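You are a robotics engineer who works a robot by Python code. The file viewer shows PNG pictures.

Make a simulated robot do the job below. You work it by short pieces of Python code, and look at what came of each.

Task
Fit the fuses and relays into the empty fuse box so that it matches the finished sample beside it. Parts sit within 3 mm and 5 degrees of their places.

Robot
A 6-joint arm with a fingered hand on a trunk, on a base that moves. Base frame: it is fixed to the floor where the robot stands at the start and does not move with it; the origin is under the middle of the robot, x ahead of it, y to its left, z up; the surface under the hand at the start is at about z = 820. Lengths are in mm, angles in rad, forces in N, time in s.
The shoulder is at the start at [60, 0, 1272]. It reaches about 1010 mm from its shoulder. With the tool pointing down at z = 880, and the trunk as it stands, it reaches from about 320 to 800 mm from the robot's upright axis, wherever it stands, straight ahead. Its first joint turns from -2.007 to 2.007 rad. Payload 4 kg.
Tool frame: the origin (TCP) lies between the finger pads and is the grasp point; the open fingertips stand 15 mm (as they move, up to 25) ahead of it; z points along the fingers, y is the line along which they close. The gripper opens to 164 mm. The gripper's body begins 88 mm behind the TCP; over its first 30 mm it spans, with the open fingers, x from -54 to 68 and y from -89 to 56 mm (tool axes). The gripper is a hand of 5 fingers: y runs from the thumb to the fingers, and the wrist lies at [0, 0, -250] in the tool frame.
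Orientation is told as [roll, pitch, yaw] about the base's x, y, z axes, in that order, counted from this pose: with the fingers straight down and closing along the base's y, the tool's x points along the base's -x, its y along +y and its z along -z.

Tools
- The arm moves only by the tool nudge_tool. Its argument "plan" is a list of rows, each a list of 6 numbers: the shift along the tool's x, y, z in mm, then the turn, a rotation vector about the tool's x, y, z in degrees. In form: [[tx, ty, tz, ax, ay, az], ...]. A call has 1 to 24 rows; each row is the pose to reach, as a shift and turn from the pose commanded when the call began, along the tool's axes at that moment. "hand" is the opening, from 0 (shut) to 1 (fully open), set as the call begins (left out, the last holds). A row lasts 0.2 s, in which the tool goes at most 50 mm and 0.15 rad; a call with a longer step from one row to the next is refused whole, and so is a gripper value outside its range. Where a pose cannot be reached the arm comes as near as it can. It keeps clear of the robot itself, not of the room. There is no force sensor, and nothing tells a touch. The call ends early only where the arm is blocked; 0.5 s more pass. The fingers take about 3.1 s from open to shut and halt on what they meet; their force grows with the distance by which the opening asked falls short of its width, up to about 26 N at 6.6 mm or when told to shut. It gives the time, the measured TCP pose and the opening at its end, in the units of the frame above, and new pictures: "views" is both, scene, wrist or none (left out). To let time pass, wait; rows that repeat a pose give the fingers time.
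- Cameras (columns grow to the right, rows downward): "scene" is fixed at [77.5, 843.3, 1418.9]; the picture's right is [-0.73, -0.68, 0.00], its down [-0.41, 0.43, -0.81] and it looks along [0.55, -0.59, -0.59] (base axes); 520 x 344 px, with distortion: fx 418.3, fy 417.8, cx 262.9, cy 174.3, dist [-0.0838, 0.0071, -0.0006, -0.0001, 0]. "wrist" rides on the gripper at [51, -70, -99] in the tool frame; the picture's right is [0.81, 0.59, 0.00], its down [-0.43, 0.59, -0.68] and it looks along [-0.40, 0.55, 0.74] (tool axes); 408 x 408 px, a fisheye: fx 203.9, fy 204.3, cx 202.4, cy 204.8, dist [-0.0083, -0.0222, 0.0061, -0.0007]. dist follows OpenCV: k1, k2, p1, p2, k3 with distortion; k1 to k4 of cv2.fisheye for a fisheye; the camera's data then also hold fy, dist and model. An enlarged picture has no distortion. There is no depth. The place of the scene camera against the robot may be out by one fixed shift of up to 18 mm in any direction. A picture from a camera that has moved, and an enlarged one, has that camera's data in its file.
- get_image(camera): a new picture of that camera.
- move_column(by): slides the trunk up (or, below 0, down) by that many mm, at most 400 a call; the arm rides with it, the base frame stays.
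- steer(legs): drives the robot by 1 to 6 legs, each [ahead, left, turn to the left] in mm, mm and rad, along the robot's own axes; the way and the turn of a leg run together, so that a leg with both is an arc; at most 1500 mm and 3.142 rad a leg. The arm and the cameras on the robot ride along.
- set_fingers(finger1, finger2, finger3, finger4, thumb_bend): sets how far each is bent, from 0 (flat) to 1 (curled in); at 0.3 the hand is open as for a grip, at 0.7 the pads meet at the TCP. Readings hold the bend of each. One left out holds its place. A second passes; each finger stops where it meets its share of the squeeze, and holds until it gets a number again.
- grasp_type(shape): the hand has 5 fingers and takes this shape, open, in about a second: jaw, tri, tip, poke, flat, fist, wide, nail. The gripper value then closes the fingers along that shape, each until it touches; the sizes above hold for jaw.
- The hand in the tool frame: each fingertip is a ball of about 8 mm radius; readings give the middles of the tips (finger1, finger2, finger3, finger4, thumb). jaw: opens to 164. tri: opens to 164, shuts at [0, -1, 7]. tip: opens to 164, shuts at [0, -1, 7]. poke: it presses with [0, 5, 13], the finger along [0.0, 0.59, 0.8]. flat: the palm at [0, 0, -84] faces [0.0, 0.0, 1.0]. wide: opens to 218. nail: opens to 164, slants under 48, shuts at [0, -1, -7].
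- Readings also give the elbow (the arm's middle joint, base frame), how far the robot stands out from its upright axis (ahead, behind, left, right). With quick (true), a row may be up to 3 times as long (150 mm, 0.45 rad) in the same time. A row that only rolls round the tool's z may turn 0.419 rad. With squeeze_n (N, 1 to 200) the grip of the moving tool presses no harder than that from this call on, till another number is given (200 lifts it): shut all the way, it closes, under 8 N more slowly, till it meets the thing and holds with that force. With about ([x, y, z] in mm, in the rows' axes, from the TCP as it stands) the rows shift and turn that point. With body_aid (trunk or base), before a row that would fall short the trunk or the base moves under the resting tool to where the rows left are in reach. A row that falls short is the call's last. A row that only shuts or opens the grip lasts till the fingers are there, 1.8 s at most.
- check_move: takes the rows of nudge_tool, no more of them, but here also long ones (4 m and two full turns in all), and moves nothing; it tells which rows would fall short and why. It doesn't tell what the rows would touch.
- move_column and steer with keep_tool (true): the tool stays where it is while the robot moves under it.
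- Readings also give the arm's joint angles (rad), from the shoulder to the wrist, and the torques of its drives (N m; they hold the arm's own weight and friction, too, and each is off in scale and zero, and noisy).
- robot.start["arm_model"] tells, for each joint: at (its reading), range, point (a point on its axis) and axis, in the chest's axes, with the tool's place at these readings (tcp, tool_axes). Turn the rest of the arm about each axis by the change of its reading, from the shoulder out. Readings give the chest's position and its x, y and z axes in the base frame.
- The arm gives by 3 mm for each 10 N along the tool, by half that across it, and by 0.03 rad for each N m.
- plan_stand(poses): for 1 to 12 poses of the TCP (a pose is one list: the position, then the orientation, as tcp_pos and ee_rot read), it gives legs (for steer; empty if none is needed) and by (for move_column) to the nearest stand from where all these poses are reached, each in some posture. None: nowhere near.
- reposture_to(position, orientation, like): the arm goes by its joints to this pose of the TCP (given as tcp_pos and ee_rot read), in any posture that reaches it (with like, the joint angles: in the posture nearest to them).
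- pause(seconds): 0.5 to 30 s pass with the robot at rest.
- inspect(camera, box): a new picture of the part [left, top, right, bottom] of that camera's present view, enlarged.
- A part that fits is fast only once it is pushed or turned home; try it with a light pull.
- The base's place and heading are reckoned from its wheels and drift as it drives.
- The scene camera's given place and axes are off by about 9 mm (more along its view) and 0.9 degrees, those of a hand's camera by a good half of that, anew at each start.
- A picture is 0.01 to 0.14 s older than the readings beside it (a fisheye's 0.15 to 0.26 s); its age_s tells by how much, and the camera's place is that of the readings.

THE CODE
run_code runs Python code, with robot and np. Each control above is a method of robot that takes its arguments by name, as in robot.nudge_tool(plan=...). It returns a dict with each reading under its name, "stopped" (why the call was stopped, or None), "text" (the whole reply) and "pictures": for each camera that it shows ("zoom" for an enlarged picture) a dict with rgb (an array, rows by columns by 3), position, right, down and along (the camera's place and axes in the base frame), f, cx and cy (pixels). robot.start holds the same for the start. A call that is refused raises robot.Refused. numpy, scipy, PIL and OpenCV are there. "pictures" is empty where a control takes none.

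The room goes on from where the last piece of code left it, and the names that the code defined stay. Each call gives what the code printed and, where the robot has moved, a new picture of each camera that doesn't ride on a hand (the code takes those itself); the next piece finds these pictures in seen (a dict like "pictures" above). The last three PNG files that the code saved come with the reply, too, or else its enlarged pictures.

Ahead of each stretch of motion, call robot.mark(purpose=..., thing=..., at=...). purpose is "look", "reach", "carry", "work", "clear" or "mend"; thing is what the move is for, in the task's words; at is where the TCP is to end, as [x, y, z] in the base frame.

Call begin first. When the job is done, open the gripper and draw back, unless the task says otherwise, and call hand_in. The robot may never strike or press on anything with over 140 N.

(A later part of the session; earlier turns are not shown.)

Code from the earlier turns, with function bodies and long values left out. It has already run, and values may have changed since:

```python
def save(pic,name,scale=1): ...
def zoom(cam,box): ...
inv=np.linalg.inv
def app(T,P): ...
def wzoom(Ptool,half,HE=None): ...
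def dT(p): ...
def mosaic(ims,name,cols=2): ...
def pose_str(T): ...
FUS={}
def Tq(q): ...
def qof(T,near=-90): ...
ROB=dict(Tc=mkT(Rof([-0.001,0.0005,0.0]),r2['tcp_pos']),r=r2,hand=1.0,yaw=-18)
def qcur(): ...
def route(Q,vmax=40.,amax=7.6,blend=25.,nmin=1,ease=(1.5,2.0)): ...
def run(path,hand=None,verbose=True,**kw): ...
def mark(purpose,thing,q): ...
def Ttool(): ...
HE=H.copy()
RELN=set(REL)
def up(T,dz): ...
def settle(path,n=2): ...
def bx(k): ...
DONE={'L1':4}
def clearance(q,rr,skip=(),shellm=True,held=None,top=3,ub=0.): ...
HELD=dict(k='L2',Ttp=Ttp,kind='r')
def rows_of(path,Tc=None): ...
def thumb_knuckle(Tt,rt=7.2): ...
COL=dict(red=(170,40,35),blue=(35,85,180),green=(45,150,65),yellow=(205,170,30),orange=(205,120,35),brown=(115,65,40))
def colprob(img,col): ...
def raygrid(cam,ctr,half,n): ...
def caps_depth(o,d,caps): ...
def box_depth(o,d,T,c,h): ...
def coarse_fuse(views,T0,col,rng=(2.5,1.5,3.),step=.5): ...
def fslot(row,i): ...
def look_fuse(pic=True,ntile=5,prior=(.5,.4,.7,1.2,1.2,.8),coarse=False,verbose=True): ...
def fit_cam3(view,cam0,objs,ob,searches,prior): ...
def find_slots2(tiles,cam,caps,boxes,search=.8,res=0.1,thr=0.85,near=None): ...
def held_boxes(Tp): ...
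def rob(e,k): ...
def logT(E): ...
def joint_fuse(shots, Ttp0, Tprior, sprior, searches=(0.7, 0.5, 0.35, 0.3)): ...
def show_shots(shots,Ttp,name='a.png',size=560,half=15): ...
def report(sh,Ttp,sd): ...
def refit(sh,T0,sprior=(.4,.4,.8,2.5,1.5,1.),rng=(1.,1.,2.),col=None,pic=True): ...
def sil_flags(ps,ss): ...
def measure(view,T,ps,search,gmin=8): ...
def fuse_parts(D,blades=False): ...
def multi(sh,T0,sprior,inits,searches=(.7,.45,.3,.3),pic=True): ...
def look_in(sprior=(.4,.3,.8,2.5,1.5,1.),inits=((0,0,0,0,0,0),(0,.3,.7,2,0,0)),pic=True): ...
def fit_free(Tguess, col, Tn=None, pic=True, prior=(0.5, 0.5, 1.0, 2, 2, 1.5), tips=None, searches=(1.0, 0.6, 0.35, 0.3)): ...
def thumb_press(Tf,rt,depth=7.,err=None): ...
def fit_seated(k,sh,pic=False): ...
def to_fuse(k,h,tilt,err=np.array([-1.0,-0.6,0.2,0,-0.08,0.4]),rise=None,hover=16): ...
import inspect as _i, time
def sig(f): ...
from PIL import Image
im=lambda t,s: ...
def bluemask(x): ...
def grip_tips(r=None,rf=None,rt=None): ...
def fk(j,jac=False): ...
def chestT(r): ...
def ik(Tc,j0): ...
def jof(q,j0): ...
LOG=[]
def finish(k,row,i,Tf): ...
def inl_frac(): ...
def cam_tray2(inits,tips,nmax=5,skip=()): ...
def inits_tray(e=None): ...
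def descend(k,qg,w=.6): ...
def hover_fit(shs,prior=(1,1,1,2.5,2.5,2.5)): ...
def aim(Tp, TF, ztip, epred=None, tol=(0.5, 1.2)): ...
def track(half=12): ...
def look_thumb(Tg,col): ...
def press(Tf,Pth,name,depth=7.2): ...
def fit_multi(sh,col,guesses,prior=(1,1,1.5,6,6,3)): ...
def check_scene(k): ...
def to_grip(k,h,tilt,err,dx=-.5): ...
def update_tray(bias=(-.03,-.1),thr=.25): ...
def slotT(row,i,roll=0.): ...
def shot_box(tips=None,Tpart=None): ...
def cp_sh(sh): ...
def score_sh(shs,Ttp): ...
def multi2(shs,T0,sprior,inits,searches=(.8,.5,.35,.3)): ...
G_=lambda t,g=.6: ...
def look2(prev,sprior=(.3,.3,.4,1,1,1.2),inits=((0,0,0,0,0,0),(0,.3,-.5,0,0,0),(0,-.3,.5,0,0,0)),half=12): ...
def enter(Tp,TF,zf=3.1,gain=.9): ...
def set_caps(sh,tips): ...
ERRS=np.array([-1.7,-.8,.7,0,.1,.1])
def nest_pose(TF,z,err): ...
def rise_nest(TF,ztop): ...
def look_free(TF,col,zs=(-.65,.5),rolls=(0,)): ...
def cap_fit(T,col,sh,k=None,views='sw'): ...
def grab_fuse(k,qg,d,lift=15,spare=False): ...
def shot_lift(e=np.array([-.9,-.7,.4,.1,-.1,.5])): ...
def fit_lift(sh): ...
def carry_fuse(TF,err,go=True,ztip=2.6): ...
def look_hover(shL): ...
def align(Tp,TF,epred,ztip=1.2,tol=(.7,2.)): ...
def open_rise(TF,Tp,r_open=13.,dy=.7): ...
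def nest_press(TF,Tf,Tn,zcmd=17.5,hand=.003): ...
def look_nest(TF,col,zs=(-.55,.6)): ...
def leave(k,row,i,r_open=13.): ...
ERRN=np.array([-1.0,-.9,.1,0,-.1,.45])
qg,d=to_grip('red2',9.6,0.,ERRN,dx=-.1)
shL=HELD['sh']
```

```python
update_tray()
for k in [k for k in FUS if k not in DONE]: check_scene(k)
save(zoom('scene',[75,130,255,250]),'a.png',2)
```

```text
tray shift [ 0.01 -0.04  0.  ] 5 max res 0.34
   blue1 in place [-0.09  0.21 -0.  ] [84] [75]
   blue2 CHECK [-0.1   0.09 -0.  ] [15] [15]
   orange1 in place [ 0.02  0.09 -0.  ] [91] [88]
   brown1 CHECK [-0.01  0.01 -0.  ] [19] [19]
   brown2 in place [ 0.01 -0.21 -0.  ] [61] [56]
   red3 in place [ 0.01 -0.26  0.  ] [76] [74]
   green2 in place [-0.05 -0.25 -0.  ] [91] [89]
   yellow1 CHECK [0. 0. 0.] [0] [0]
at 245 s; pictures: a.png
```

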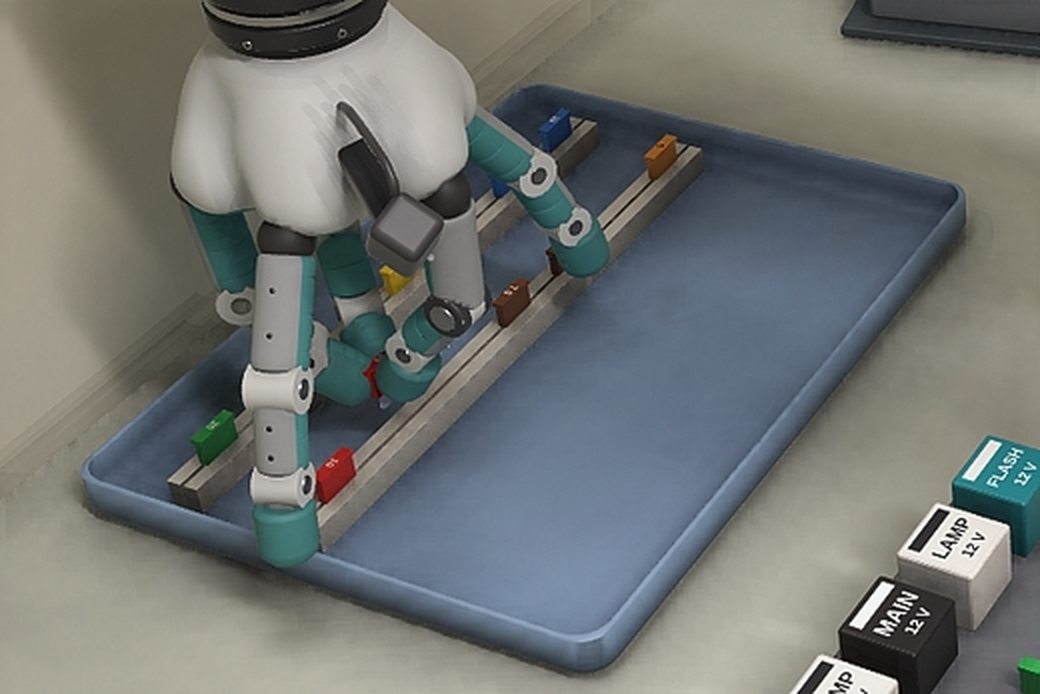

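```python
TF=slotT(0,5,3.); ERRH=np.array([-2.,-1.2,.9,0,0,.1])
carry_fuse(TF,ERRH)
Tp=look_hover(shL)
```

```text
19 [ -45.8  -55.5   21.  -181.3   -6.1    1.2] [(3.7, 'green1')] entered [(-1.7, 'box'), (-0.1, 'green1'), (7.3, 'F1')] [(0.2, 'box'), (3.8, 'green1'), (7.3, 'F1')] every row is in reach
t=249.9 rows=19 cmd [ -45.84  -55.54   20.97 -181.29   -6.05    1.17] read-cmd [-1.88 -1.06  1.16  0.03 -0.06  0.11] w 2.4
[0.27, 0.7, 0.7, 0.27, 0.69] [[89.7, -29.1, 4.7], [5.2, 5.3, 6.9], [-6.1, 6.4, 6.7], [-89.3, -29.2, 5.1], [-0.5, -7.3, 4.5]] [-0.637, 0.471, 0.0, 2.114, -0.166, 0.616, 2.054]
  slots 6 ['L2', 'M1', 'yellow2', 'orange2', 'green1', 'L1'] ['95/103', '123/154', '76/88', '65/88', '52/81', '120/123', 'slot rms 0.28'] scene slots 3 [0.03 0.02] hand [-1.76 -1.53  0.93 -0.01  0.01  0.18]
   63.6 p=[ -0.17  -2.27 -12.69] yaw=179.59 pitch=-0.59 roll=6.87 ['51/57 33/43', '26/28 41/42']
   63.6 p=[ -0.26  -1.81 -12.45] yaw=-178.26 pitch=-1.99 roll=9.25 ['51/52 42/44', '23/24 25/30']
   58.6 p=[ -0.26  -1.83 -12.43] yaw=-178.41 pitch=-1.45 roll=9.29 ['51/53 40/44', '21/22 23/28']
  in hand p=[ -0.17  -2.27 -12.69] yaw=179.59 pitch=-0.59 roll=6.87 [0.04 0.08 0.09 0.29 0.21 0.39] 26/28 41/42
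  part p=[-47.68 -56.15   9.03] yaw=-1.71 pitch=0.59 roll=0.78 tips [[-43.0, -56.2, 2.48], [-52.5, -55.92, 2.58]] true-cmd [-1.76 -1.53  0.92 -0.02  0.    0.2 ]
at 250 s; pictures: scene, a.png
```

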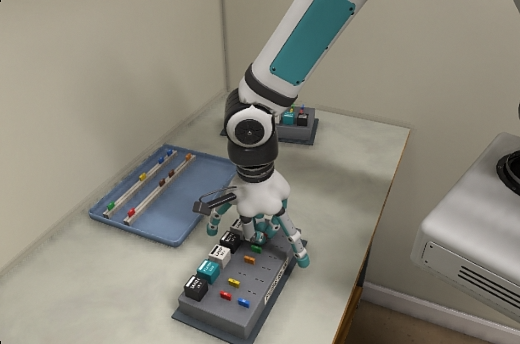

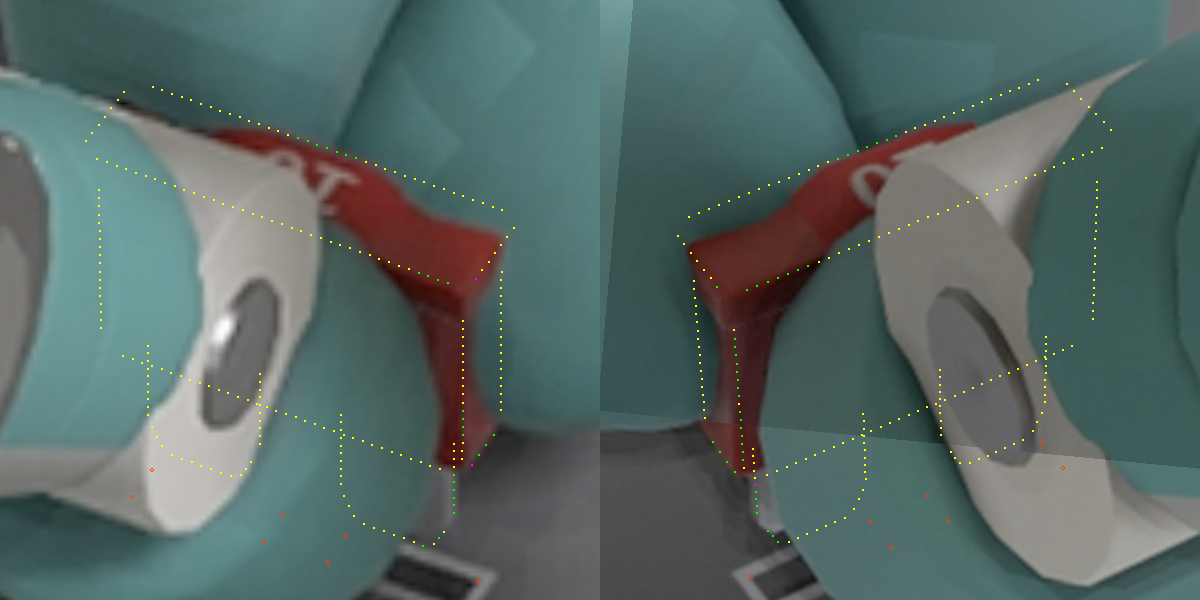

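```python
Tp=multi2([HELD['sh']],HELD['Ttp'],[.5,.5,.7,2,1.2,1.5],[(0,0,0,0,0,0),(0,0,0,0,0,1.5),(0,.3,-.3,1.5,0,1.5)],searches=(.6,.4,.3))
def align(Tp,TF,epred,ztip=1.2,tol=(.7,3.),prev=None):
    qn=aim(Tp,TF,ztip,epred,tol=tol); print(np.round(qn-qcur(),2))
    run(settle(route([qcur(),qn],vmax=5,ease=(1,1),nmin=2),3)); ROB['err'][:3]=epred
    return look2([] if prev is None else prev)
Tp=align(Tp,TF,[-1.5,-1.1,.9],prev=[HELD['sh']])
```

```text
28.8 p=[ -0.2   -2.   -12.74] yaw=177.73 pitch=-0.37 roll=5.03 ['24/26 42/42']
   28.1 p=[ -0.21  -2.03 -12.74] yaw=177.70 pitch=-0.27 roll=5.22 ['24/26 40/40']
   25.1 p=[ -0.17  -2.12 -12.79] yaw=177.76 pitch=0.13 roll=5.94 ['27/28 36/38']
  in hand p=[ -0.2   -2.   -12.74] yaw=177.73 pitch=-0.37 roll=5.03 [0.04 0.08 0.1  0.33 0.41 0.51] 24/26 42/42
  part p=[-47.66 -56.42   9.06] yaw=-3.59 pitch=0.61 roll=-1.13 tips [[-43.0, -56.85, 2.51], [-52.48, -56.25, 2.61]] true-cmd [-1.76 -1.52  0.97 -0.02 -0.02  0.19]
[-0.37 -1.32 -1.38  3.57  4.05  0.  ]
t=250.9 rows=5 cmd [ -46.21  -56.86   19.59 -177.72   -2.      1.17] read-cmd [-1.   -0.75 -0.15 -0.08 -0.22 -0.11] w 2.4
  slots 7 ['L2', 'M1', 'orange2', 'yellow2', 'green1', 'L1'] ['111/122', '122/152', '52/88', '83/88', '51/86', '125/125', 'slot rms 0.64'] scene slots 5 [0.05 0.04] hand [-0.74 -1.12  1.48 -0.16 -0.11  0.04]
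   50.1 p=[ -0.12  -1.87 -12.95] yaw=177.58 pitch=-0.33 roll=4.82 ['24/28 40/43', '19/20 37/37']
   46.9 p=[ -0.12  -1.87 -12.96] yaw=177.63 pitch=-0.42 roll=4.84 ['24/26 39/42', '17/18 37/37']
   46.5 p=[ -0.13  -1.87 -12.95] yaw=177.71 pitch=-0.41 roll=4.75 ['23/26 37/40', '17/18 38/38']
  in hand p=[ -0.12  -1.87 -12.95] yaw=177.58 pitch=-0.33 roll=4.82 [0.03 0.06 0.07 0.23 0.28 0.38] 19/20 37/37
  part p=[-47.18 -56.59   8.01] yaw=-0.31 pitch=0.91 roll=2.71 tips [[-42.53, -56.31, 1.44], [-52.03, -56.26, 1.59]] true-cmd [-0.75 -1.13  1.43 -0.17 -0.1   0.08]
at 251 s; pictures: scene, a.png
```

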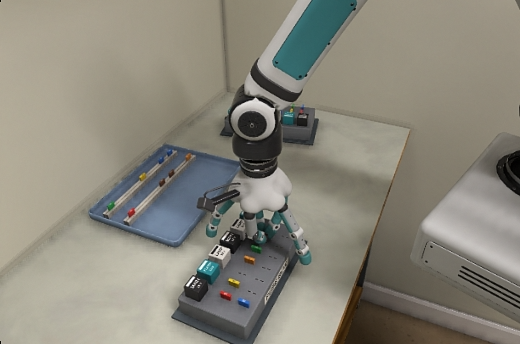

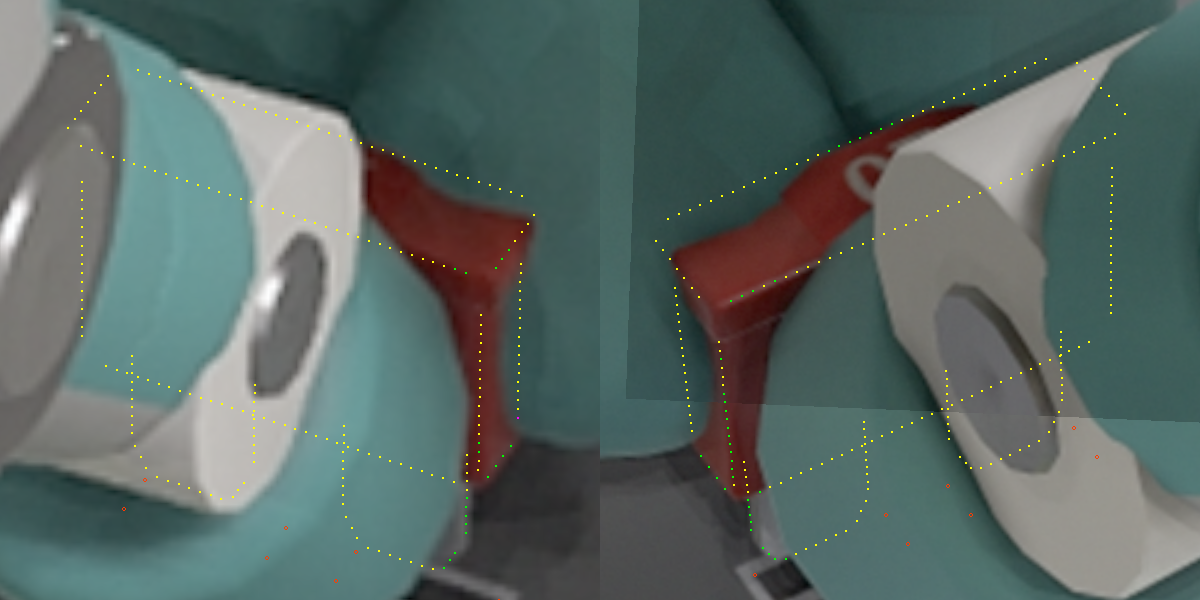

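```python
a=shL['vw']['tiles'][0]; b=wzoom([4,0,14],24,HE)
G_=lambda t,g=.6:Image.fromarray((255*(t['rgb']/255.)**g).astype(np.uint8)).crop((30,100,330,400)).resize((600,600),Image.BICUBIC)
mosaic([G_(a),G_(b)],'a.png',2)
```

```text
at 251 s; pictures: a.png
```

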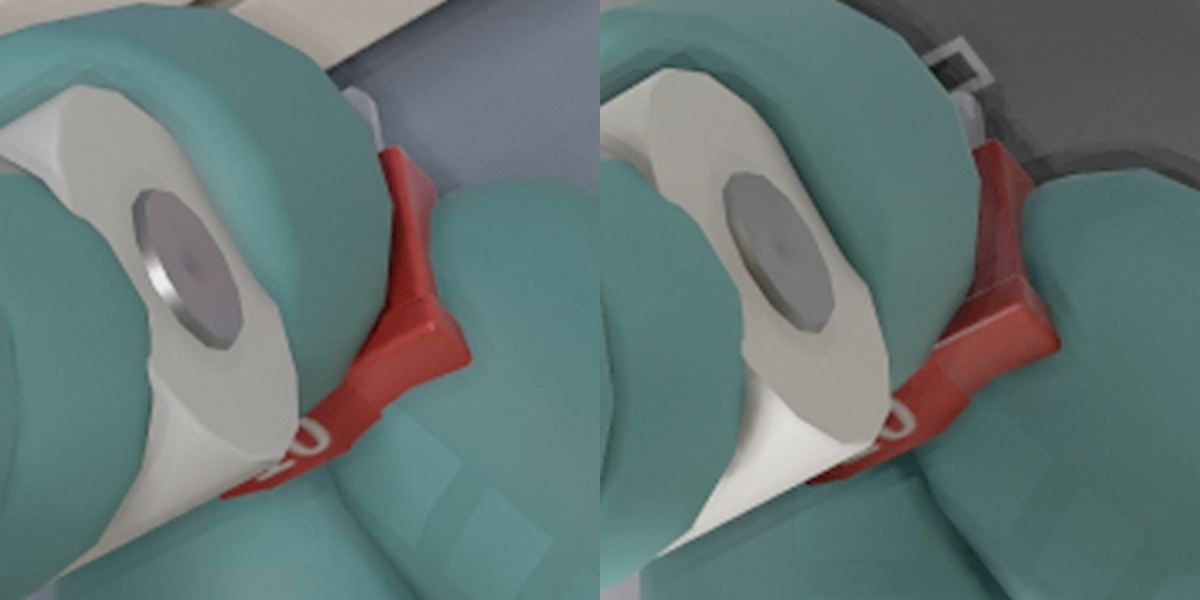

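```python
shs=HELD['shs']; T0=HELD['Ttp'].copy()
for dy in(-2,0,1.5,3,4.5):
    s2=[cp_sh(s) for s in shs]; Tq0=T0@dT(np.array([0,0,0,0,0,dy])); Ttp,sd=joint_fuse(s2,Tq0,Tq0,[.7,.7,.9,2.5,2,.02],(.7,.45,.3))
    Tp_=s2[-1]['Tn']@Ttp; print(dy,'%.1f'%score_sh(s2,Ttp),[s['inl'] for s in s2],pose_str(Tp_),np.round(app(Tp_,[[6.5,0,-6.5],[-6.5,0,-6.5]]),2).tolist())
```

```text
-2 35.8 ['26/28 32/33', '18/20 26/31'] p=[-47.23 -56.58   7.87] yaw=-2.24 pitch=2.18 roll=3.17 [[-40.97, -56.47, 1.14], [-53.95, -55.96, 1.63]]
0 44.5 ['21/24 36/39', '17/18 37/37'] p=[-47.18 -56.61   8.  ] yaw=-0.31 pitch=0.96 roll=2.61 [[-40.79, -56.34, 1.4], [-53.79, -56.28, 1.62]]
1.5 52.4 ['23/26 36/41', '18/19 40/40'] p=[-47.16 -56.64   7.98] yaw=1.15 pitch=0.16 roll=2.63 [[-40.69, -56.21, 1.47], [-53.68, -56.47, 1.51]]
3 49.0 ['25/26 35/42', '17/18 41/42'] p=[-47.12 -56.65   8.02] yaw=2.62 pitch=-0.57 roll=2.42 [[-40.58, -56.07, 1.6], [-53.57, -56.67, 1.47]]
4.5 38.9 ['21/26 29/38', '16/19 35/39'] p=[-47.08 -56.57   7.82] yaw=4.05 pitch=-1.63 roll=3.88 [[-40.45, -55.66, 1.52], [-53.41, -56.58, 1.16]]
at 251 s; pictures: none, as the robot has not moved
```

```python
s2=[cp_sh(s) for s in shs]; Tq0=T0@dT(np.array([0,0,0,0,0,1.7])); Ttp,sd=joint_fuse(s2,Tq0,Tq0,[.7,.7,.9,2.5,2,.02],(.7,.45,.3)); HELD['Ttp']=Ttp; Tp=report(s2[-1],Ttp,sd)
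def enter(Tp,TF,zf=2.3,gain=(.75,.95),dyaw=0.):
    tip=app(Tp,[0,0,-6.5]); c=(TF[:2,3]-tip[:2])*gain; q0=qcur(); ROB['e0']=min(ROB['err'][2],1.)
    dz=-(Tp[2,3]-zf)-.5-2.7; ax=Tp[:3,2]; lean=-ax[1]/ax[2]*(6.5-zf)*.5
    mark('work',HELD['name'],np.r_[(q0+ROB['err'])[:2]+c,q0[2]+ROB['err'][2]+dz+2.7])
    S=(.04,.17,.42,.7,.92,1); path=np.array([q0+[c[0],c[1]+lean*max(0,s-.25)/.75,dz*s,dyaw,0,0] for s in S]); print('  ',np.round(c,2),round(dz,2))
    r=run(settle(path,3)); print(r['fingertips'],r['joint torques'])
    ROB['err'][2]=.5*(qof(Ttool(),ROB['yaw'])-qcur())[2]+.5*(ROB['err'][2]+2.7)
    Tp=look2([],sprior=(.3,.3,.6,1.5,1.2,.7),inits=((0,0,0,0,0,0),(0,0,.6,0,0,0))); return Tp
Tp=enter(Tp,TF,dyaw=-1.2)
```

```text
in hand p=[ -0.15  -1.83 -12.97] yaw=179.21 pitch=-1.29 roll=4.70 [0.02 0.06 0.07 0.25 0.25 0.02] 17/19 42/42
  part p=[-47.16 -56.63   7.99] yaw=1.35 pitch=0.01 roll=2.62 tips [[-42.42, -56.22, 1.49], [-51.92, -56.45, 1.5]] true-cmd [-0.75 -1.13  1.42 -0.17 -0.1   0.09]
   [-0.62  0.32] -8.89
t=252.8 rows=9 cmd [ -46.83  -56.45   10.7  -178.92   -2.      1.17] read-cmd [-0.04  0.2   4.03  0.02 -0.2  -0.18] w 2.8
[[89.7, -29.1, 4.7], [5.5, 6.3, 5.8], [-4.7, 3.9, 6.3], [-89.3, -29.2, 5.1], [0.2, -7.6, 5.5]] [1.03, -16.91, -0.14, -5.61, 0.29, -0.13, -0.1]
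  slots 7 ['L2', 'M1', 'orange2', 'yellow2', 'L1', 'green1'] ['110/122', '122/154', '75/88', '82/88', '122/125', '44/68', 'slot rms 0.46'] scene slots 5 [0.05 0.07] hand [-1.08 -0.98  4.37  0.01 -0.1  -0.02]
   14.3 p=[ -0.22  -1.99 -12.4 ] yaw=179.35 pitch=-0.73 roll=3.73 ['9/9 30/30']
   12.1 p=[ -0.22  -1.97 -12.41] yaw=179.26 pitch=-0.72 roll=3.71 ['10/10 27/28']
  in hand p=[ -0.22  -1.99 -12.4 ] yaw=179.35 pitch=-0.73 roll=3.73 [0.08 0.17 0.11 0.73 0.55 0.49] 9/9 30/30
  part p=[-47.98 -55.88   2.6 ] yaw=0.45 pitch=0.45 roll=1.64 tips [[-43.28, -55.66, -3.93], [-52.78, -55.74, -3.86]] true-cmd [-1.08 -0.98  4.37  0.01 -0.1  -0.01]
at 253 s; pictures: scene, a.png
```

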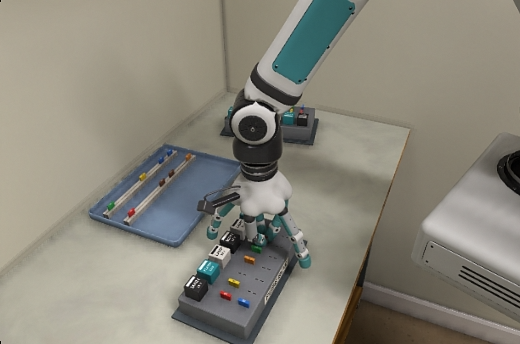

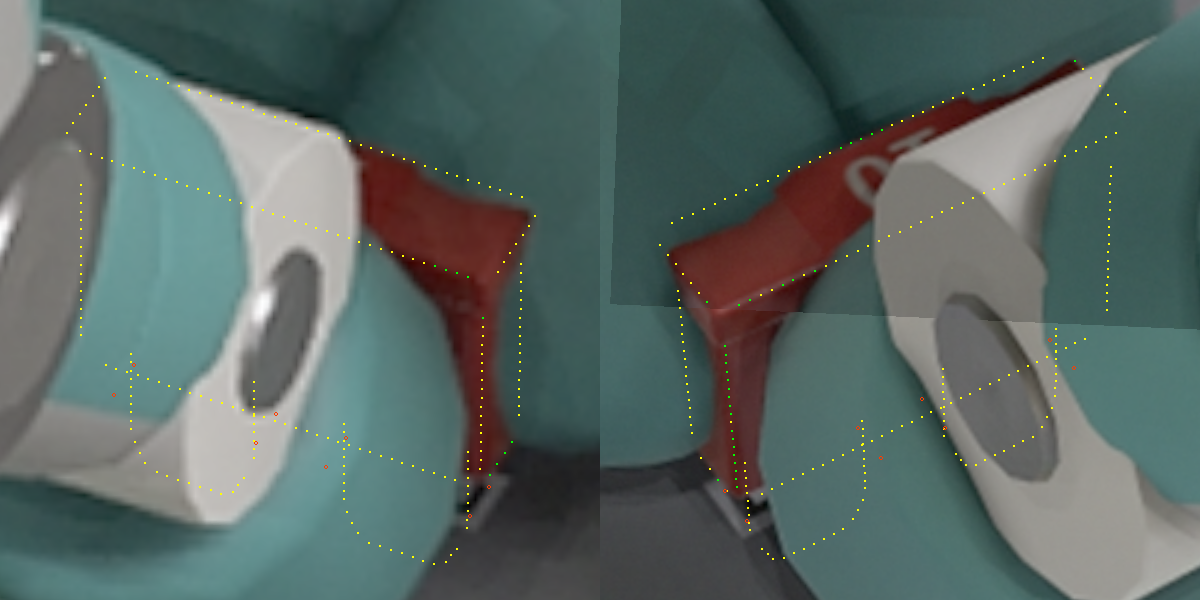

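```python
open_rise(fslot(0,5),Tp,dy=0.)
Tf,shF=look_free(fslot(0,5),'red',zs=(2.6,3.5))
```

```text
t=255.0 rows=9 cmd [ -46.61  -56.11   29.97 -178.92    0.1     0.01] read-cmd [-0.26 -1.09 -0.14  0.06 -0.4   0.15] w 9.2
   [[113.9, -37.5, -11.3], [8.4, 10.5, 7.6], [-7.8, 10.4, 7.1], [-112.9, -37.0, -10.3], [0.4, -13.2, 7.5]] [0.0, 0.67, 0.68, 0.0, 0.68]
  slots 6 ['L2', 'M1', 'orange2', 'yellow2', 'green1', 'L1'] ['115/122', '110/128', '54/87', '77/88', '64/89', '129/131', 'slot rms 0.38'] scene slots 6 [ 0.01 -0.01] hand [-1.33 -1.08  0.76  0.04 -0.23  0.26]
   124 p=[-47.97 -56.23   2.75] yaw=1.12 pitch=0.94 roll=-1.45 [67, 64] [67, 57]
   120 p=[-47.97 -56.19   2.76] yaw=0.81 pitch=0.92 roll=-0.78 [67, 66] [67, 53]
at 255 s; pictures: scene, a.png
```

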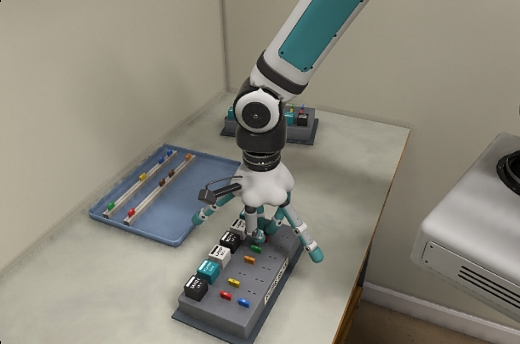

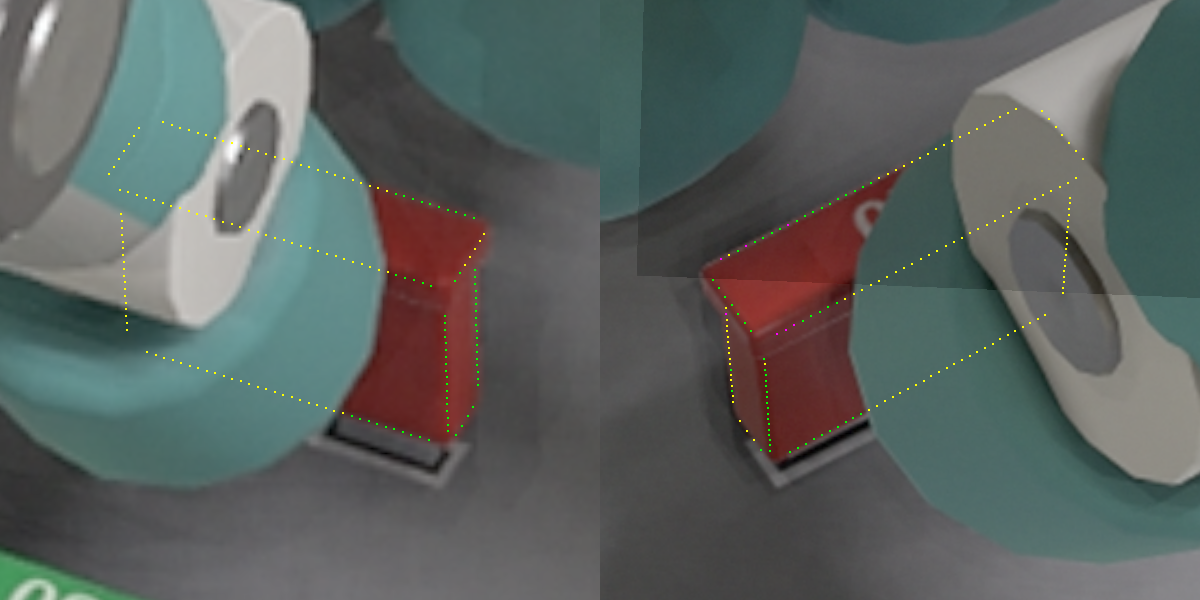

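```python
nest_press(fslot(0,5),Tf,shF['Tn'])
Tf,shF=look_nest(fslot(0,5),'red')
```

```text
t=257.1 rows=8 cmd [ -46.53  -55.91   17.5  -178.92    0.1     0.01] read-cmd [-0.92 -0.47  6.63  0.12 -0.05 -0.07] w 0.1
   [0.08 0.2 ] [[110.6, -36.6, -8.1], [6.0, 7.8, 10.1], [-6.9, 6.6, 8.2], [-105.3, -33.7, -5.4], [0.1, -3.3, 4.7]] [0.07, 0.67, 0.68, 0.12, 0.7] [2.28, -13.65, -0.93, -3.3, 0.02, -0.05, -0.19]
  slots 6 ['L2', 'M1', 'orange2', 'yellow2', 'green1', 'L1'] ['112/122', '110/132', '73/87', '83/88', '53/89', '129/129', 'slot rms 0.75'] scene slots 6 [0.03 0.05] hand [-1.66 -0.35  6.48  0.04  0.21  0.27]
  hand z 23.98
   88 p=[-47.99 -55.76  -0.49] yaw=0.90 pitch=-0.32 roll=-5.91 [54, 40] [52, 36]
   87 p=[-48.03 -55.72  -0.5 ] yaw=0.51 pitch=0.32 roll=-4.51 [53, 37] [53, 34]
at 257 s; pictures: scene, a.png
```

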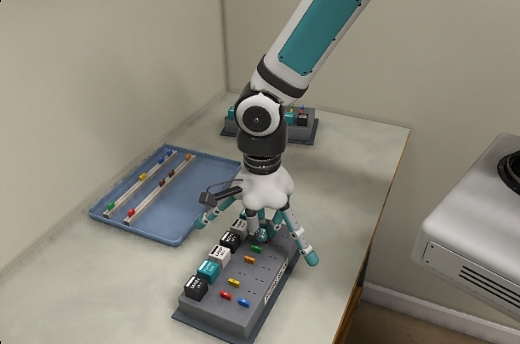

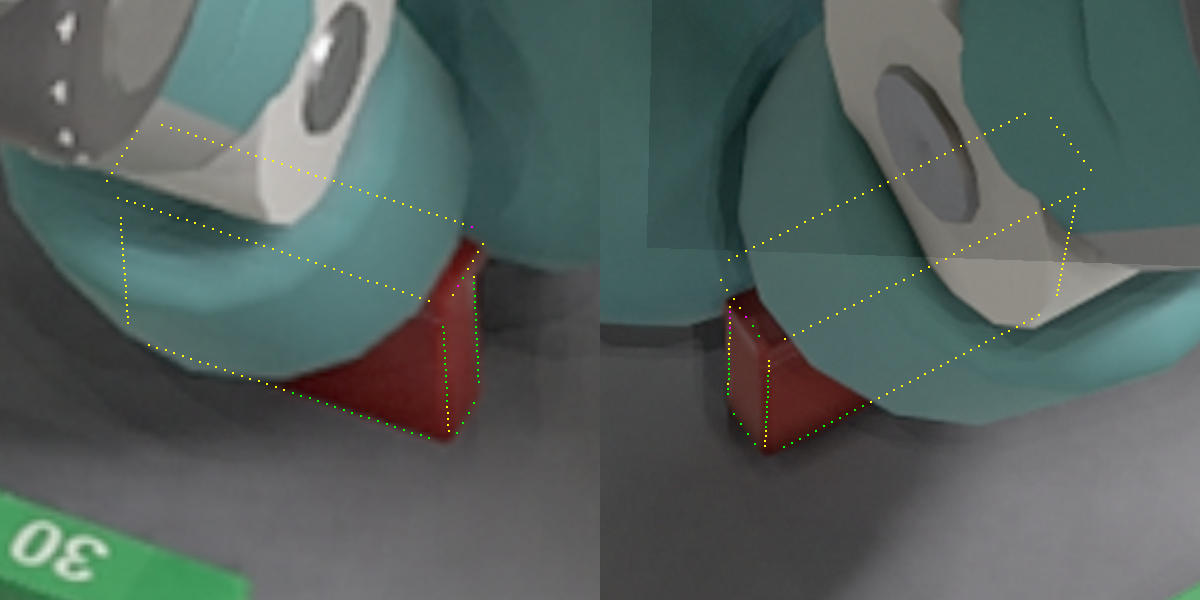

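```python
if leave('red2',0,5):
    ROB['err']=ERRS.copy(); update_tray(); qg,d=to_grip('brown2',9.6,0.,ERRN,dx=-.4)
```

```text
t=258.4 rows=6 cmd [ -46.53  -55.91   52.   -178.92    0.1     0.01] read-cmd [-3.04 -0.83  0.23  0.12 -0.17  0.21] w 10.6
  slots 10 ['L2', 'M1', 'orange2', 'yellow2', 'green1', 'L1'] ['116/122', '103/122', '70/85', '77/87', '63/89', '132/135', 'slot rms 0.69'] scene slots 8 [0.04 0.07] hand [-2.41 -1.34  0.11  0.11  0.06  0.19]
   red top [-48.04 -56.13  11.38] p=[-47.96 -56.05  -0.89] yaw=0.15 pitch=-0.37 roll=0.34 [133, 84] [132, 80] [0.03 0.04 0.05]
   green1 top [-47.96 -27.95  11.95] p=[-47.94 -27.94  -0.32] yaw=0.35 pitch=-0.11 roll=0.02 [135] [135] [0.13 0.26 0.29]
  NOT SEATED
at 258 s; pictures: scene, a.png
```

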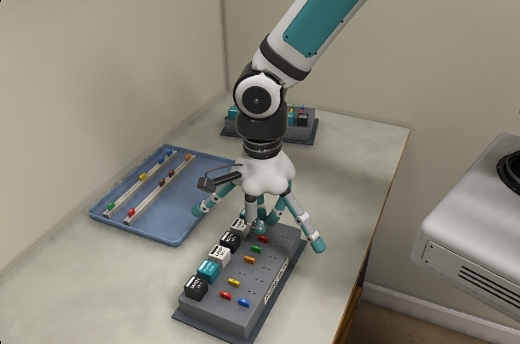

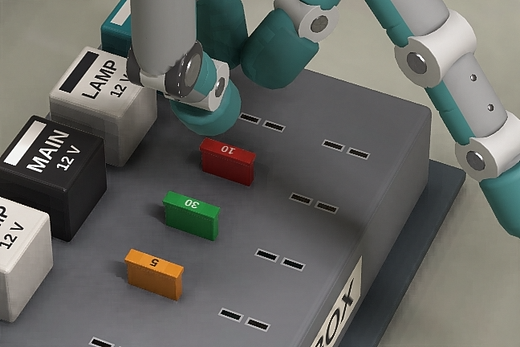

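```python
src=_i.getsource(leave).replace("ok=abs(app(T,[0,0,12.27])[2]-11.75)<.3","ok=11.1<app(T,[0,0,12.27])[2]<12.1"); exec(src)
FUS['red2']=up(fslot(0,5),-.52)
ROB['err']=ERRS.copy(); update_tray(); qg,d=to_grip('brown2',9.6,0.,ERRN,dx=-.4)
for ub in(.15,.28): print(clearance(qg,8,ub=ub,skip=('brown2','rail1')))
```

```text
tray shift [-0.    0.03  0.02] 8 max res 0.35
   brown2 in place [-0.   -0.24 -0.  ] [89] [84]
19 [(10.5, 'brown2'), (11.1, 'F1')] [(0.8, 'rail1'), (3.1, 'brown2'), (11.8, 'brown1')] every row is in reach
t=262.3 rows=19 cmd [ 254.82 -150.35  -13.93  -88.22    0.1    -0.45] read-cmd [ 0.18 -1.38 -1.   -0.05 -0.11  0.39] w 17.8
   [[110.9, -35.7, -9.2], [10.7, 12.8, 5.8], [-10.7, 13.6, 7.1], [-112.9, -36.4, -10.5], [0.6, -17.7, 6.0]] [-0.34, 1.169, 0.0, 0.904, 0.002, 1.063, -0.003]
   ['brown2', 'blue2', 'brown1', 'yellow1'] ['74/76', '83/91', '35/57', '49/49', '118/118', '115/115'] 0.94 1 true-cmd [-0.1  -1.1   0.05 -0.15 -0.09  0.63]
   brown2 in place [-0.02 -0.34 -0.  ] [70] [61]
  off the planned grip [ 0.9  -0.2  -0.05 -0.15  0.01  0.18]
[(11.6, 'table'), (11.8, 'brown1'), (21.5, 'orange1')]
[(11.6, 'table'), (11.8, 'brown1'), (19.8, 'orange1')]
at 262 s; pictures: scene, a.png
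```

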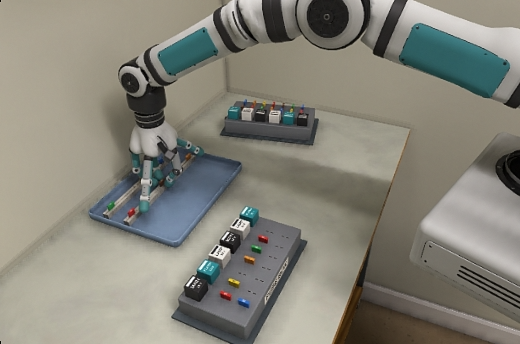

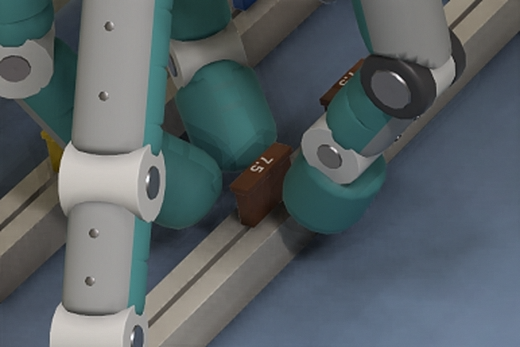

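```python
d[0]=1.3
grab_fuse('brown2',qg,d)
shL=shot_lift(); Tp=fit_lift(shL); shL=HELD['sh']
```

```text
t=263.4 rows=3 cmd [ 253.78 -150.35  -13.93  -88.22    0.1    -0.45] read-cmd [-0.74 -0.96  0.3  -0.05 -0.1   0.27] w 1.5
   [[5.8, 7.1, 6.7], [-6.2, 8.5, 7.3]] [0.2, -9.1, 6.1] [0.01, 0.69, 0.69, 0.0, 0.69]
t=265.1 rows=7 cmd [ 253.78 -150.35    1.07  -88.22    0.1    -0.45] read-cmd [ 0.23 -0.54 -2.2  -0.05 -0.11  0.39] w 3.5
   [[5.3, 6.6, 5.5], [-6.3, 6.2, 5.8]] [-0.3, -7.8, 4.5] [0.27, 0.7, 0.7, 0.26, 0.69]
  tray shift [-1.24 -0.2   0.07] 2 max res 0.05
  roll from tips 4.6
  coarse [-1.6 -0.3 -2.7  0.  -0.  -0. ] [ 2.4 -1.3 -0.2]
   28.5 p=[  1.1   -1.75 -13.66] yaw=178.49 pitch=0.51 roll=0.09 ['40/42 28/30']
   17.6 p=[  0.94  -2.17 -14.21] yaw=176.97 pitch=-0.19 roll=0.50 ['36/39 18/24']
   10.7 p=[  1.57  -2.1  -14.27] yaw=176.15 pitch=0.13 roll=0.24 ['35/37 10/19']
   -6.9 p=[  0.28  -2.43 -12.9 ] yaw=179.96 pitch=-1.18 roll=0.69 ['7/11 35/38']
  in hand p=[  1.1   -1.75 -13.66] yaw=178.49 pitch=0.51 roll=0.09 [0.19 0.39 0.51 0.43 0.59 0.64] 40/42 28/30
  part p=[ 251.46 -151.84  -12.16] yaw=90.21 pitch=0.43 roll=0.30 tips [[251.41, -147.14, -18.69], [251.44, -156.64, -18.62]] true-cmd [-0.55 -0.36  0.42 -0.06 -0.03  0.66]
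at 265 s; pictures: scene, a.png
```

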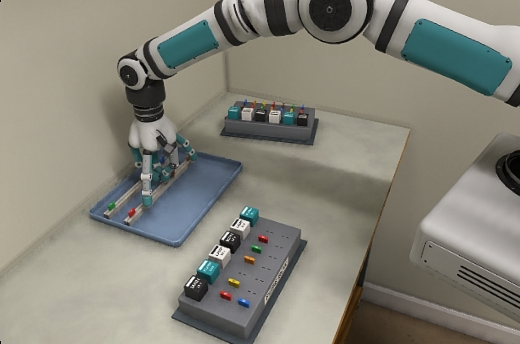

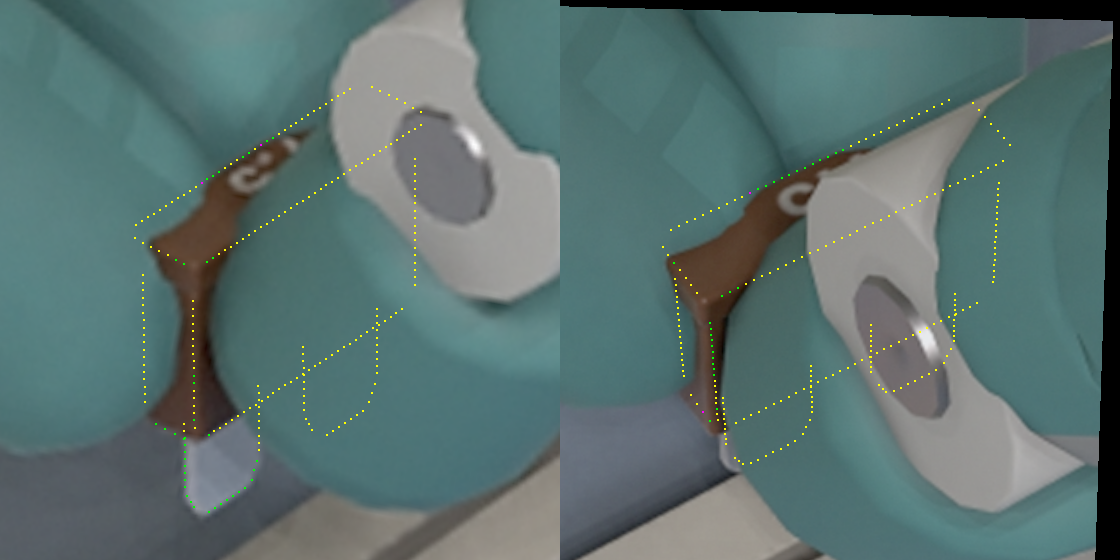

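```python
T0=HELD['Ttp']; T0[:3,:3]=(inv(Tq(np.r_[0,0,0,-180,0,0.]))@dT(np.array([0,0,0,1.,0,0.])))[:3,:3]; T0[:3,3]=[-.8,-1.9,13.3]
TF=slotT(0,6,-1.5); ERRH=np.array([-1.7,-1.3,.9,0,0,.1])
carry_fuse(TF,ERRH)
def look_hover(shL=None):
    sh=shot_box(); T0=HELD['Ttp'].copy(); inits=[(0,0,0,0,0,0),(0,.5,-.9,0,0,0),(0,-.5,.9,0,0,0),(0,0,0,2.5,0,1.5),(0,0,0,-2.5,0,-1.5),(.6,0,0,0,0,0),(-.6,0,0,0,0,0)]
    Tp=multi2([sh],T0,[.8,.7,.9,3,1.3,1.5],inits); LOG.append(('box',qcur(),ROB['err'].copy()))
    show_shots([HELD['sh']],HELD['Ttp'],half=13,size=600); return Tp
Tp=look_hover()
```

```text
18 [ -45.5  -83.8   21.6 -180.    -2.5   -0.1] [(4.9, 'red2')] entered [(-0.6, 'box'), (1.3, 'red2'), (6.5, 'F1')] [(1.2, 'box'), (5.3, 'red2'), (6.5, 'F1')] every row is in reach
t=268.8 rows=18 cmd [ -45.5   -83.78   21.57 -180.     -2.5    -0.1 ] read-cmd [-1.74 -0.84 -0.33  0.06 -0.03  0.26] w 2.5
[0.27, 0.7, 0.7, 0.27, 0.69] [[88.5, -29.2, 5.1], [4.3, 5.4, 5.9], [-5.7, 4.9, 6.6], [-88.9, -28.8, 5.1], [0.7, -7.9, 6.5]] [-0.539, 0.438, 0.0, 2.164, -0.079, 0.552, 1.864]
  slots 7 ['M1', 'orange2', 'L1', 'green1', 'red2', 'F1'] ['103/103', '6/10', '151/154', '59/87', '69/82', '122/123', 'slot rms 0.40'] scene slots 4 [ 0.03 -0.06] hand [-1.09 -1.7   1.33  0.06  0.03  0.4 ]
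   7.4 p=[  0.37  -2.05 -13.34] yaw=-179.33 pitch=-1.18 roll=-0.41 ['15/15 18/19']
   7.4 p=[  0.36  -2.05 -13.34] yaw=-179.32 pitch=-1.18 roll=-0.40 ['15/15 18/19']
   6.7 p=[  0.37  -2.05 -13.34] yaw=-179.34 pitch=-1.19 roll=-0.41 ['15/15 17/18']
   1.3 p=[  0.57  -2.64 -12.54] yaw=178.95 pitch=0.63 roll=-0.79 ['15/17 18/24']
  in hand p=[  0.37  -2.05 -13.34] yaw=-179.33 pitch=-1.18 roll=-0.41 [0.05 0.09 0.13 0.37 0.34 0.64] 15/15 18/19
  part p=[-47.02 -84.     9.5 ] yaw=0.77 pitch=-0.86 roll=-2.88 tips [[-42.17, -84.26, 3.08], [-51.67, -84.39, 2.94]] true-cmd [-1.08 -1.69  1.35  0.06  0.03  0.39]
at 269 s; pictures: scene, a.png
```

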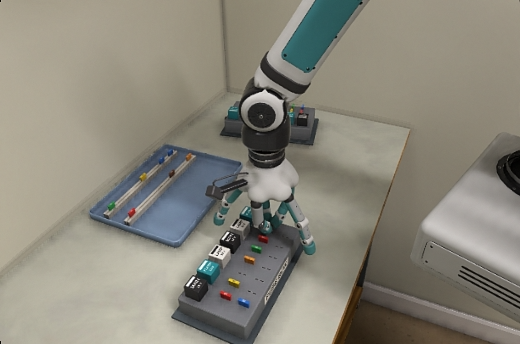

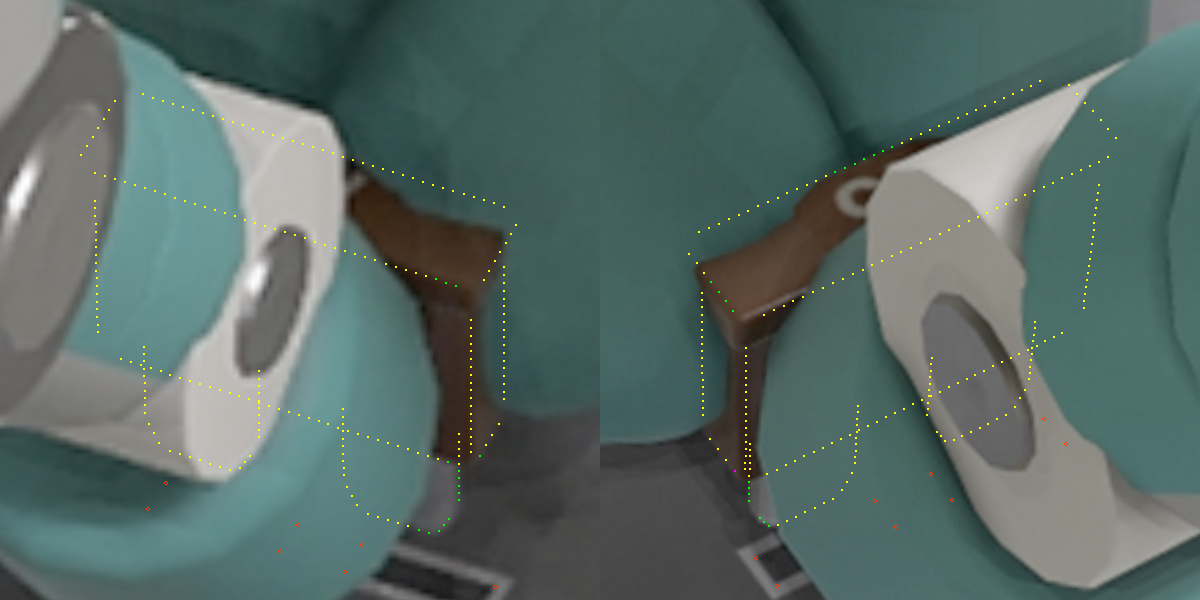

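```python
print(COL)
Tp=align(Tp,TF,[-1.0,-1.25,1.2],prev=[HELD['sh']])
```

```text
{'red': (170, 40, 35), 'blue': (35, 85, 180), 'green': (45, 150, 65), 'yellow': (205, 170, 30), 'orange': (205, 120, 35), 'brown': (115, 65, 40)}
[-1.19 -0.09 -1.66 -0.74  0.    0.  ]
t=269.9 rows=5 cmd [ -46.69  -83.87   19.9  -180.74   -2.5    -0.1 ] read-cmd [-2.04 -0.16  0.43 -0.06  0.03  0.19] w 2.5
  slots 6 ['M1', 'orange2', 'L1', 'green1', 'red2', 'F1'] ['101/103', '27/31', '146/154', '62/87', '69/81', '122/122', 'slot rms 0.59'] scene slots 5 [0.05 0.02] hand [-1.55 -1.23  1.03 -0.01  0.09  0.29]
   9.6 p=[  0.37  -2.03 -13.31] yaw=-179.08 pitch=-1.14 roll=-0.62 ['15/15 18/19', '10/12 17/19']
   8.2 p=[  0.38  -2.02 -13.3 ] yaw=-179.13 pitch=-1.14 roll=-0.63 ['14/15 17/18', '11/12 16/18']
   -1.4 p=[  0.42  -2.23 -13.5 ] yaw=179.82 pitch=-1.53 roll=-3.26 ['11/16 19/25', '11/15 19/25']
  in hand p=[  0.37  -2.03 -13.31] yaw=-179.08 pitch=-1.14 roll=-0.62 [0.04 0.06 0.09 0.26 0.24 0.47] 10/12 17/19
  part p=[-48.64 -83.63   7.57] yaw=0.21 pitch=-0.94 roll=-3.04 tips [[-43.78, -83.96, 1.16], [-53.28, -83.99, 1.01]] true-cmd [-1.55 -1.23  1.05 -0.01  0.08  0.29]
at 270 s; pictures: scene, a.png
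```

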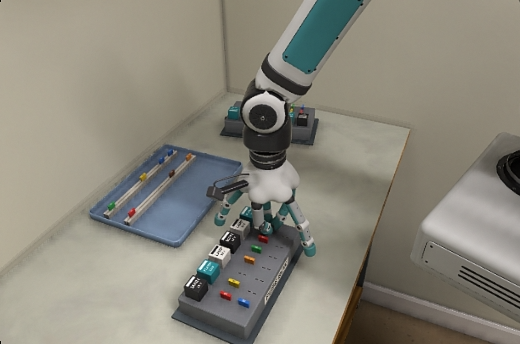

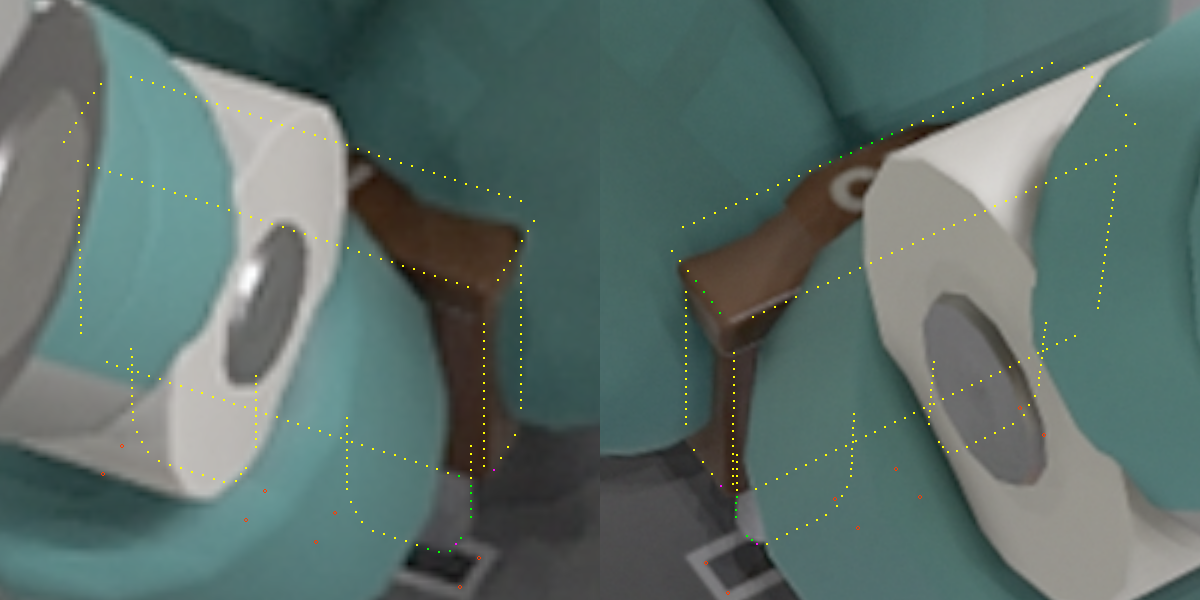

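```python
COL['brown']=(95,64,50)
Tp=enter(Tp,TF,zf=2.2)
```

```text
[ 0.4  -0.03] -8.57
t=271.8 rows=9 cmd [ -46.3   -84.01   11.33 -180.74   -2.5    -0.1 ] read-cmd [-2.21 -0.31  2.1  -0.01  0.08 -0.05] w 3.5
[[88.5, -29.2, 5.1], [6.1, 5.7, 5.1], [-4.5, 5.2, 5.1], [-88.9, -28.8, 5.1], [0.7, -7.9, 6.5]] [1.66, -17.75, -0.77, -5.42, 0.29, -0.03, -0.19]
  slots 6 ['M1', 'orange2', 'L1', 'green1', 'F1', 'red2'] ['103/103', '27/31', '146/154', '60/88', '105/121', '49/62', 'slot rms 0.34'] scene slots 4 [0.03 0.  ] hand [-1.22 -1.11  4.41 -0.02  0.13  0.1 ]
   3.3 p=[  0.32  -2.03 -12.79] yaw=-179.43 pitch=-0.34 roll=-1.80 ['11/18 28/32']
   1.7 p=[  0.33  -2.04 -12.73] yaw=-179.40 pitch=-0.07 roll=-1.87 ['12/16 28/31']
  in hand p=[  0.32  -2.03 -12.79] yaw=-179.43 pitch=-0.34 roll=-1.80 [0.07 0.15 0.16 0.8  0.46 0.47] 11/18 28/32
  part p=[-47.81 -83.62   2.88] yaw=-0.17 pitch=-0.34 roll=-4.18 tips [[-43.02, -84.1, -3.58], [-52.52, -84.08, -3.63]] true-cmd [-1.23 -1.11  4.42 -0.02  0.13  0.11]
at 272 s; pictures: scene, a.png
```

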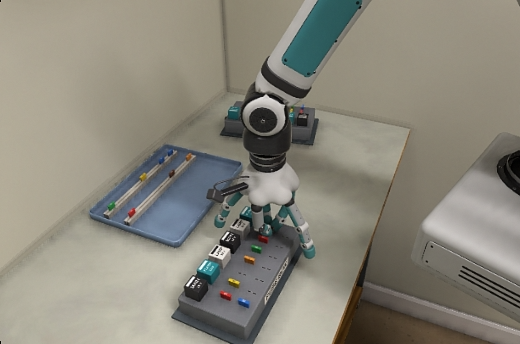

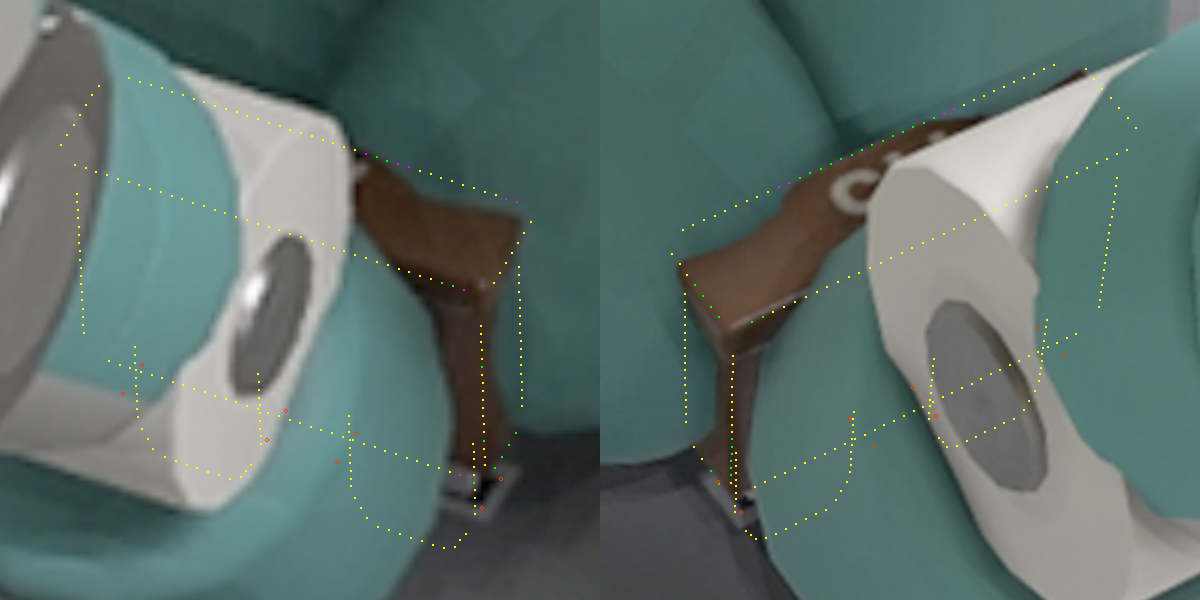

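```python
open_rise(fslot(0,6),Tp,dy=0.3)
Tf,shF=look_free(fslot(0,6),'brown',zs=(2.8,3.6))
```

```text
t=273.9 rows=9 cmd [ -46.54  -84.05   30.25 -180.74   -0.13   -0.11] read-cmd [-1.69 -0.67 -0.21  0.05 -0.28  0.28] w 10.3
   [[112.1, -36.3, -9.4], [8.2, 10.8, 7.6], [-8.1, 9.5, 6.0], [-112.7, -35.9, -9.4], [0.1, -12.9, 6.0]] [0.0, 0.68, 0.68, 0.0, 0.67]
  slots 6 ['M1', 'L1', 'orange2', 'green1', 'red2', 'F1'] ['102/103', '152/152', '35/39', '58/86', '80/89', '125/127', 'slot rms 0.34'] scene slots 4 [ 0.01 -0.06] hand [-2.11 -1.09  1.01 -0.03 -0.2   0.27]
   134 p=[-47.74 -84.07   3.08] yaw=0.67 pitch=-0.30 roll=-3.02 [63, 72] [63, 71]
   132 p=[-47.74 -84.08   3.07] yaw=0.64 pitch=-0.25 roll=-2.96 [63, 74] [62, 70]
at 274 s; pictures: scene, a.png
```

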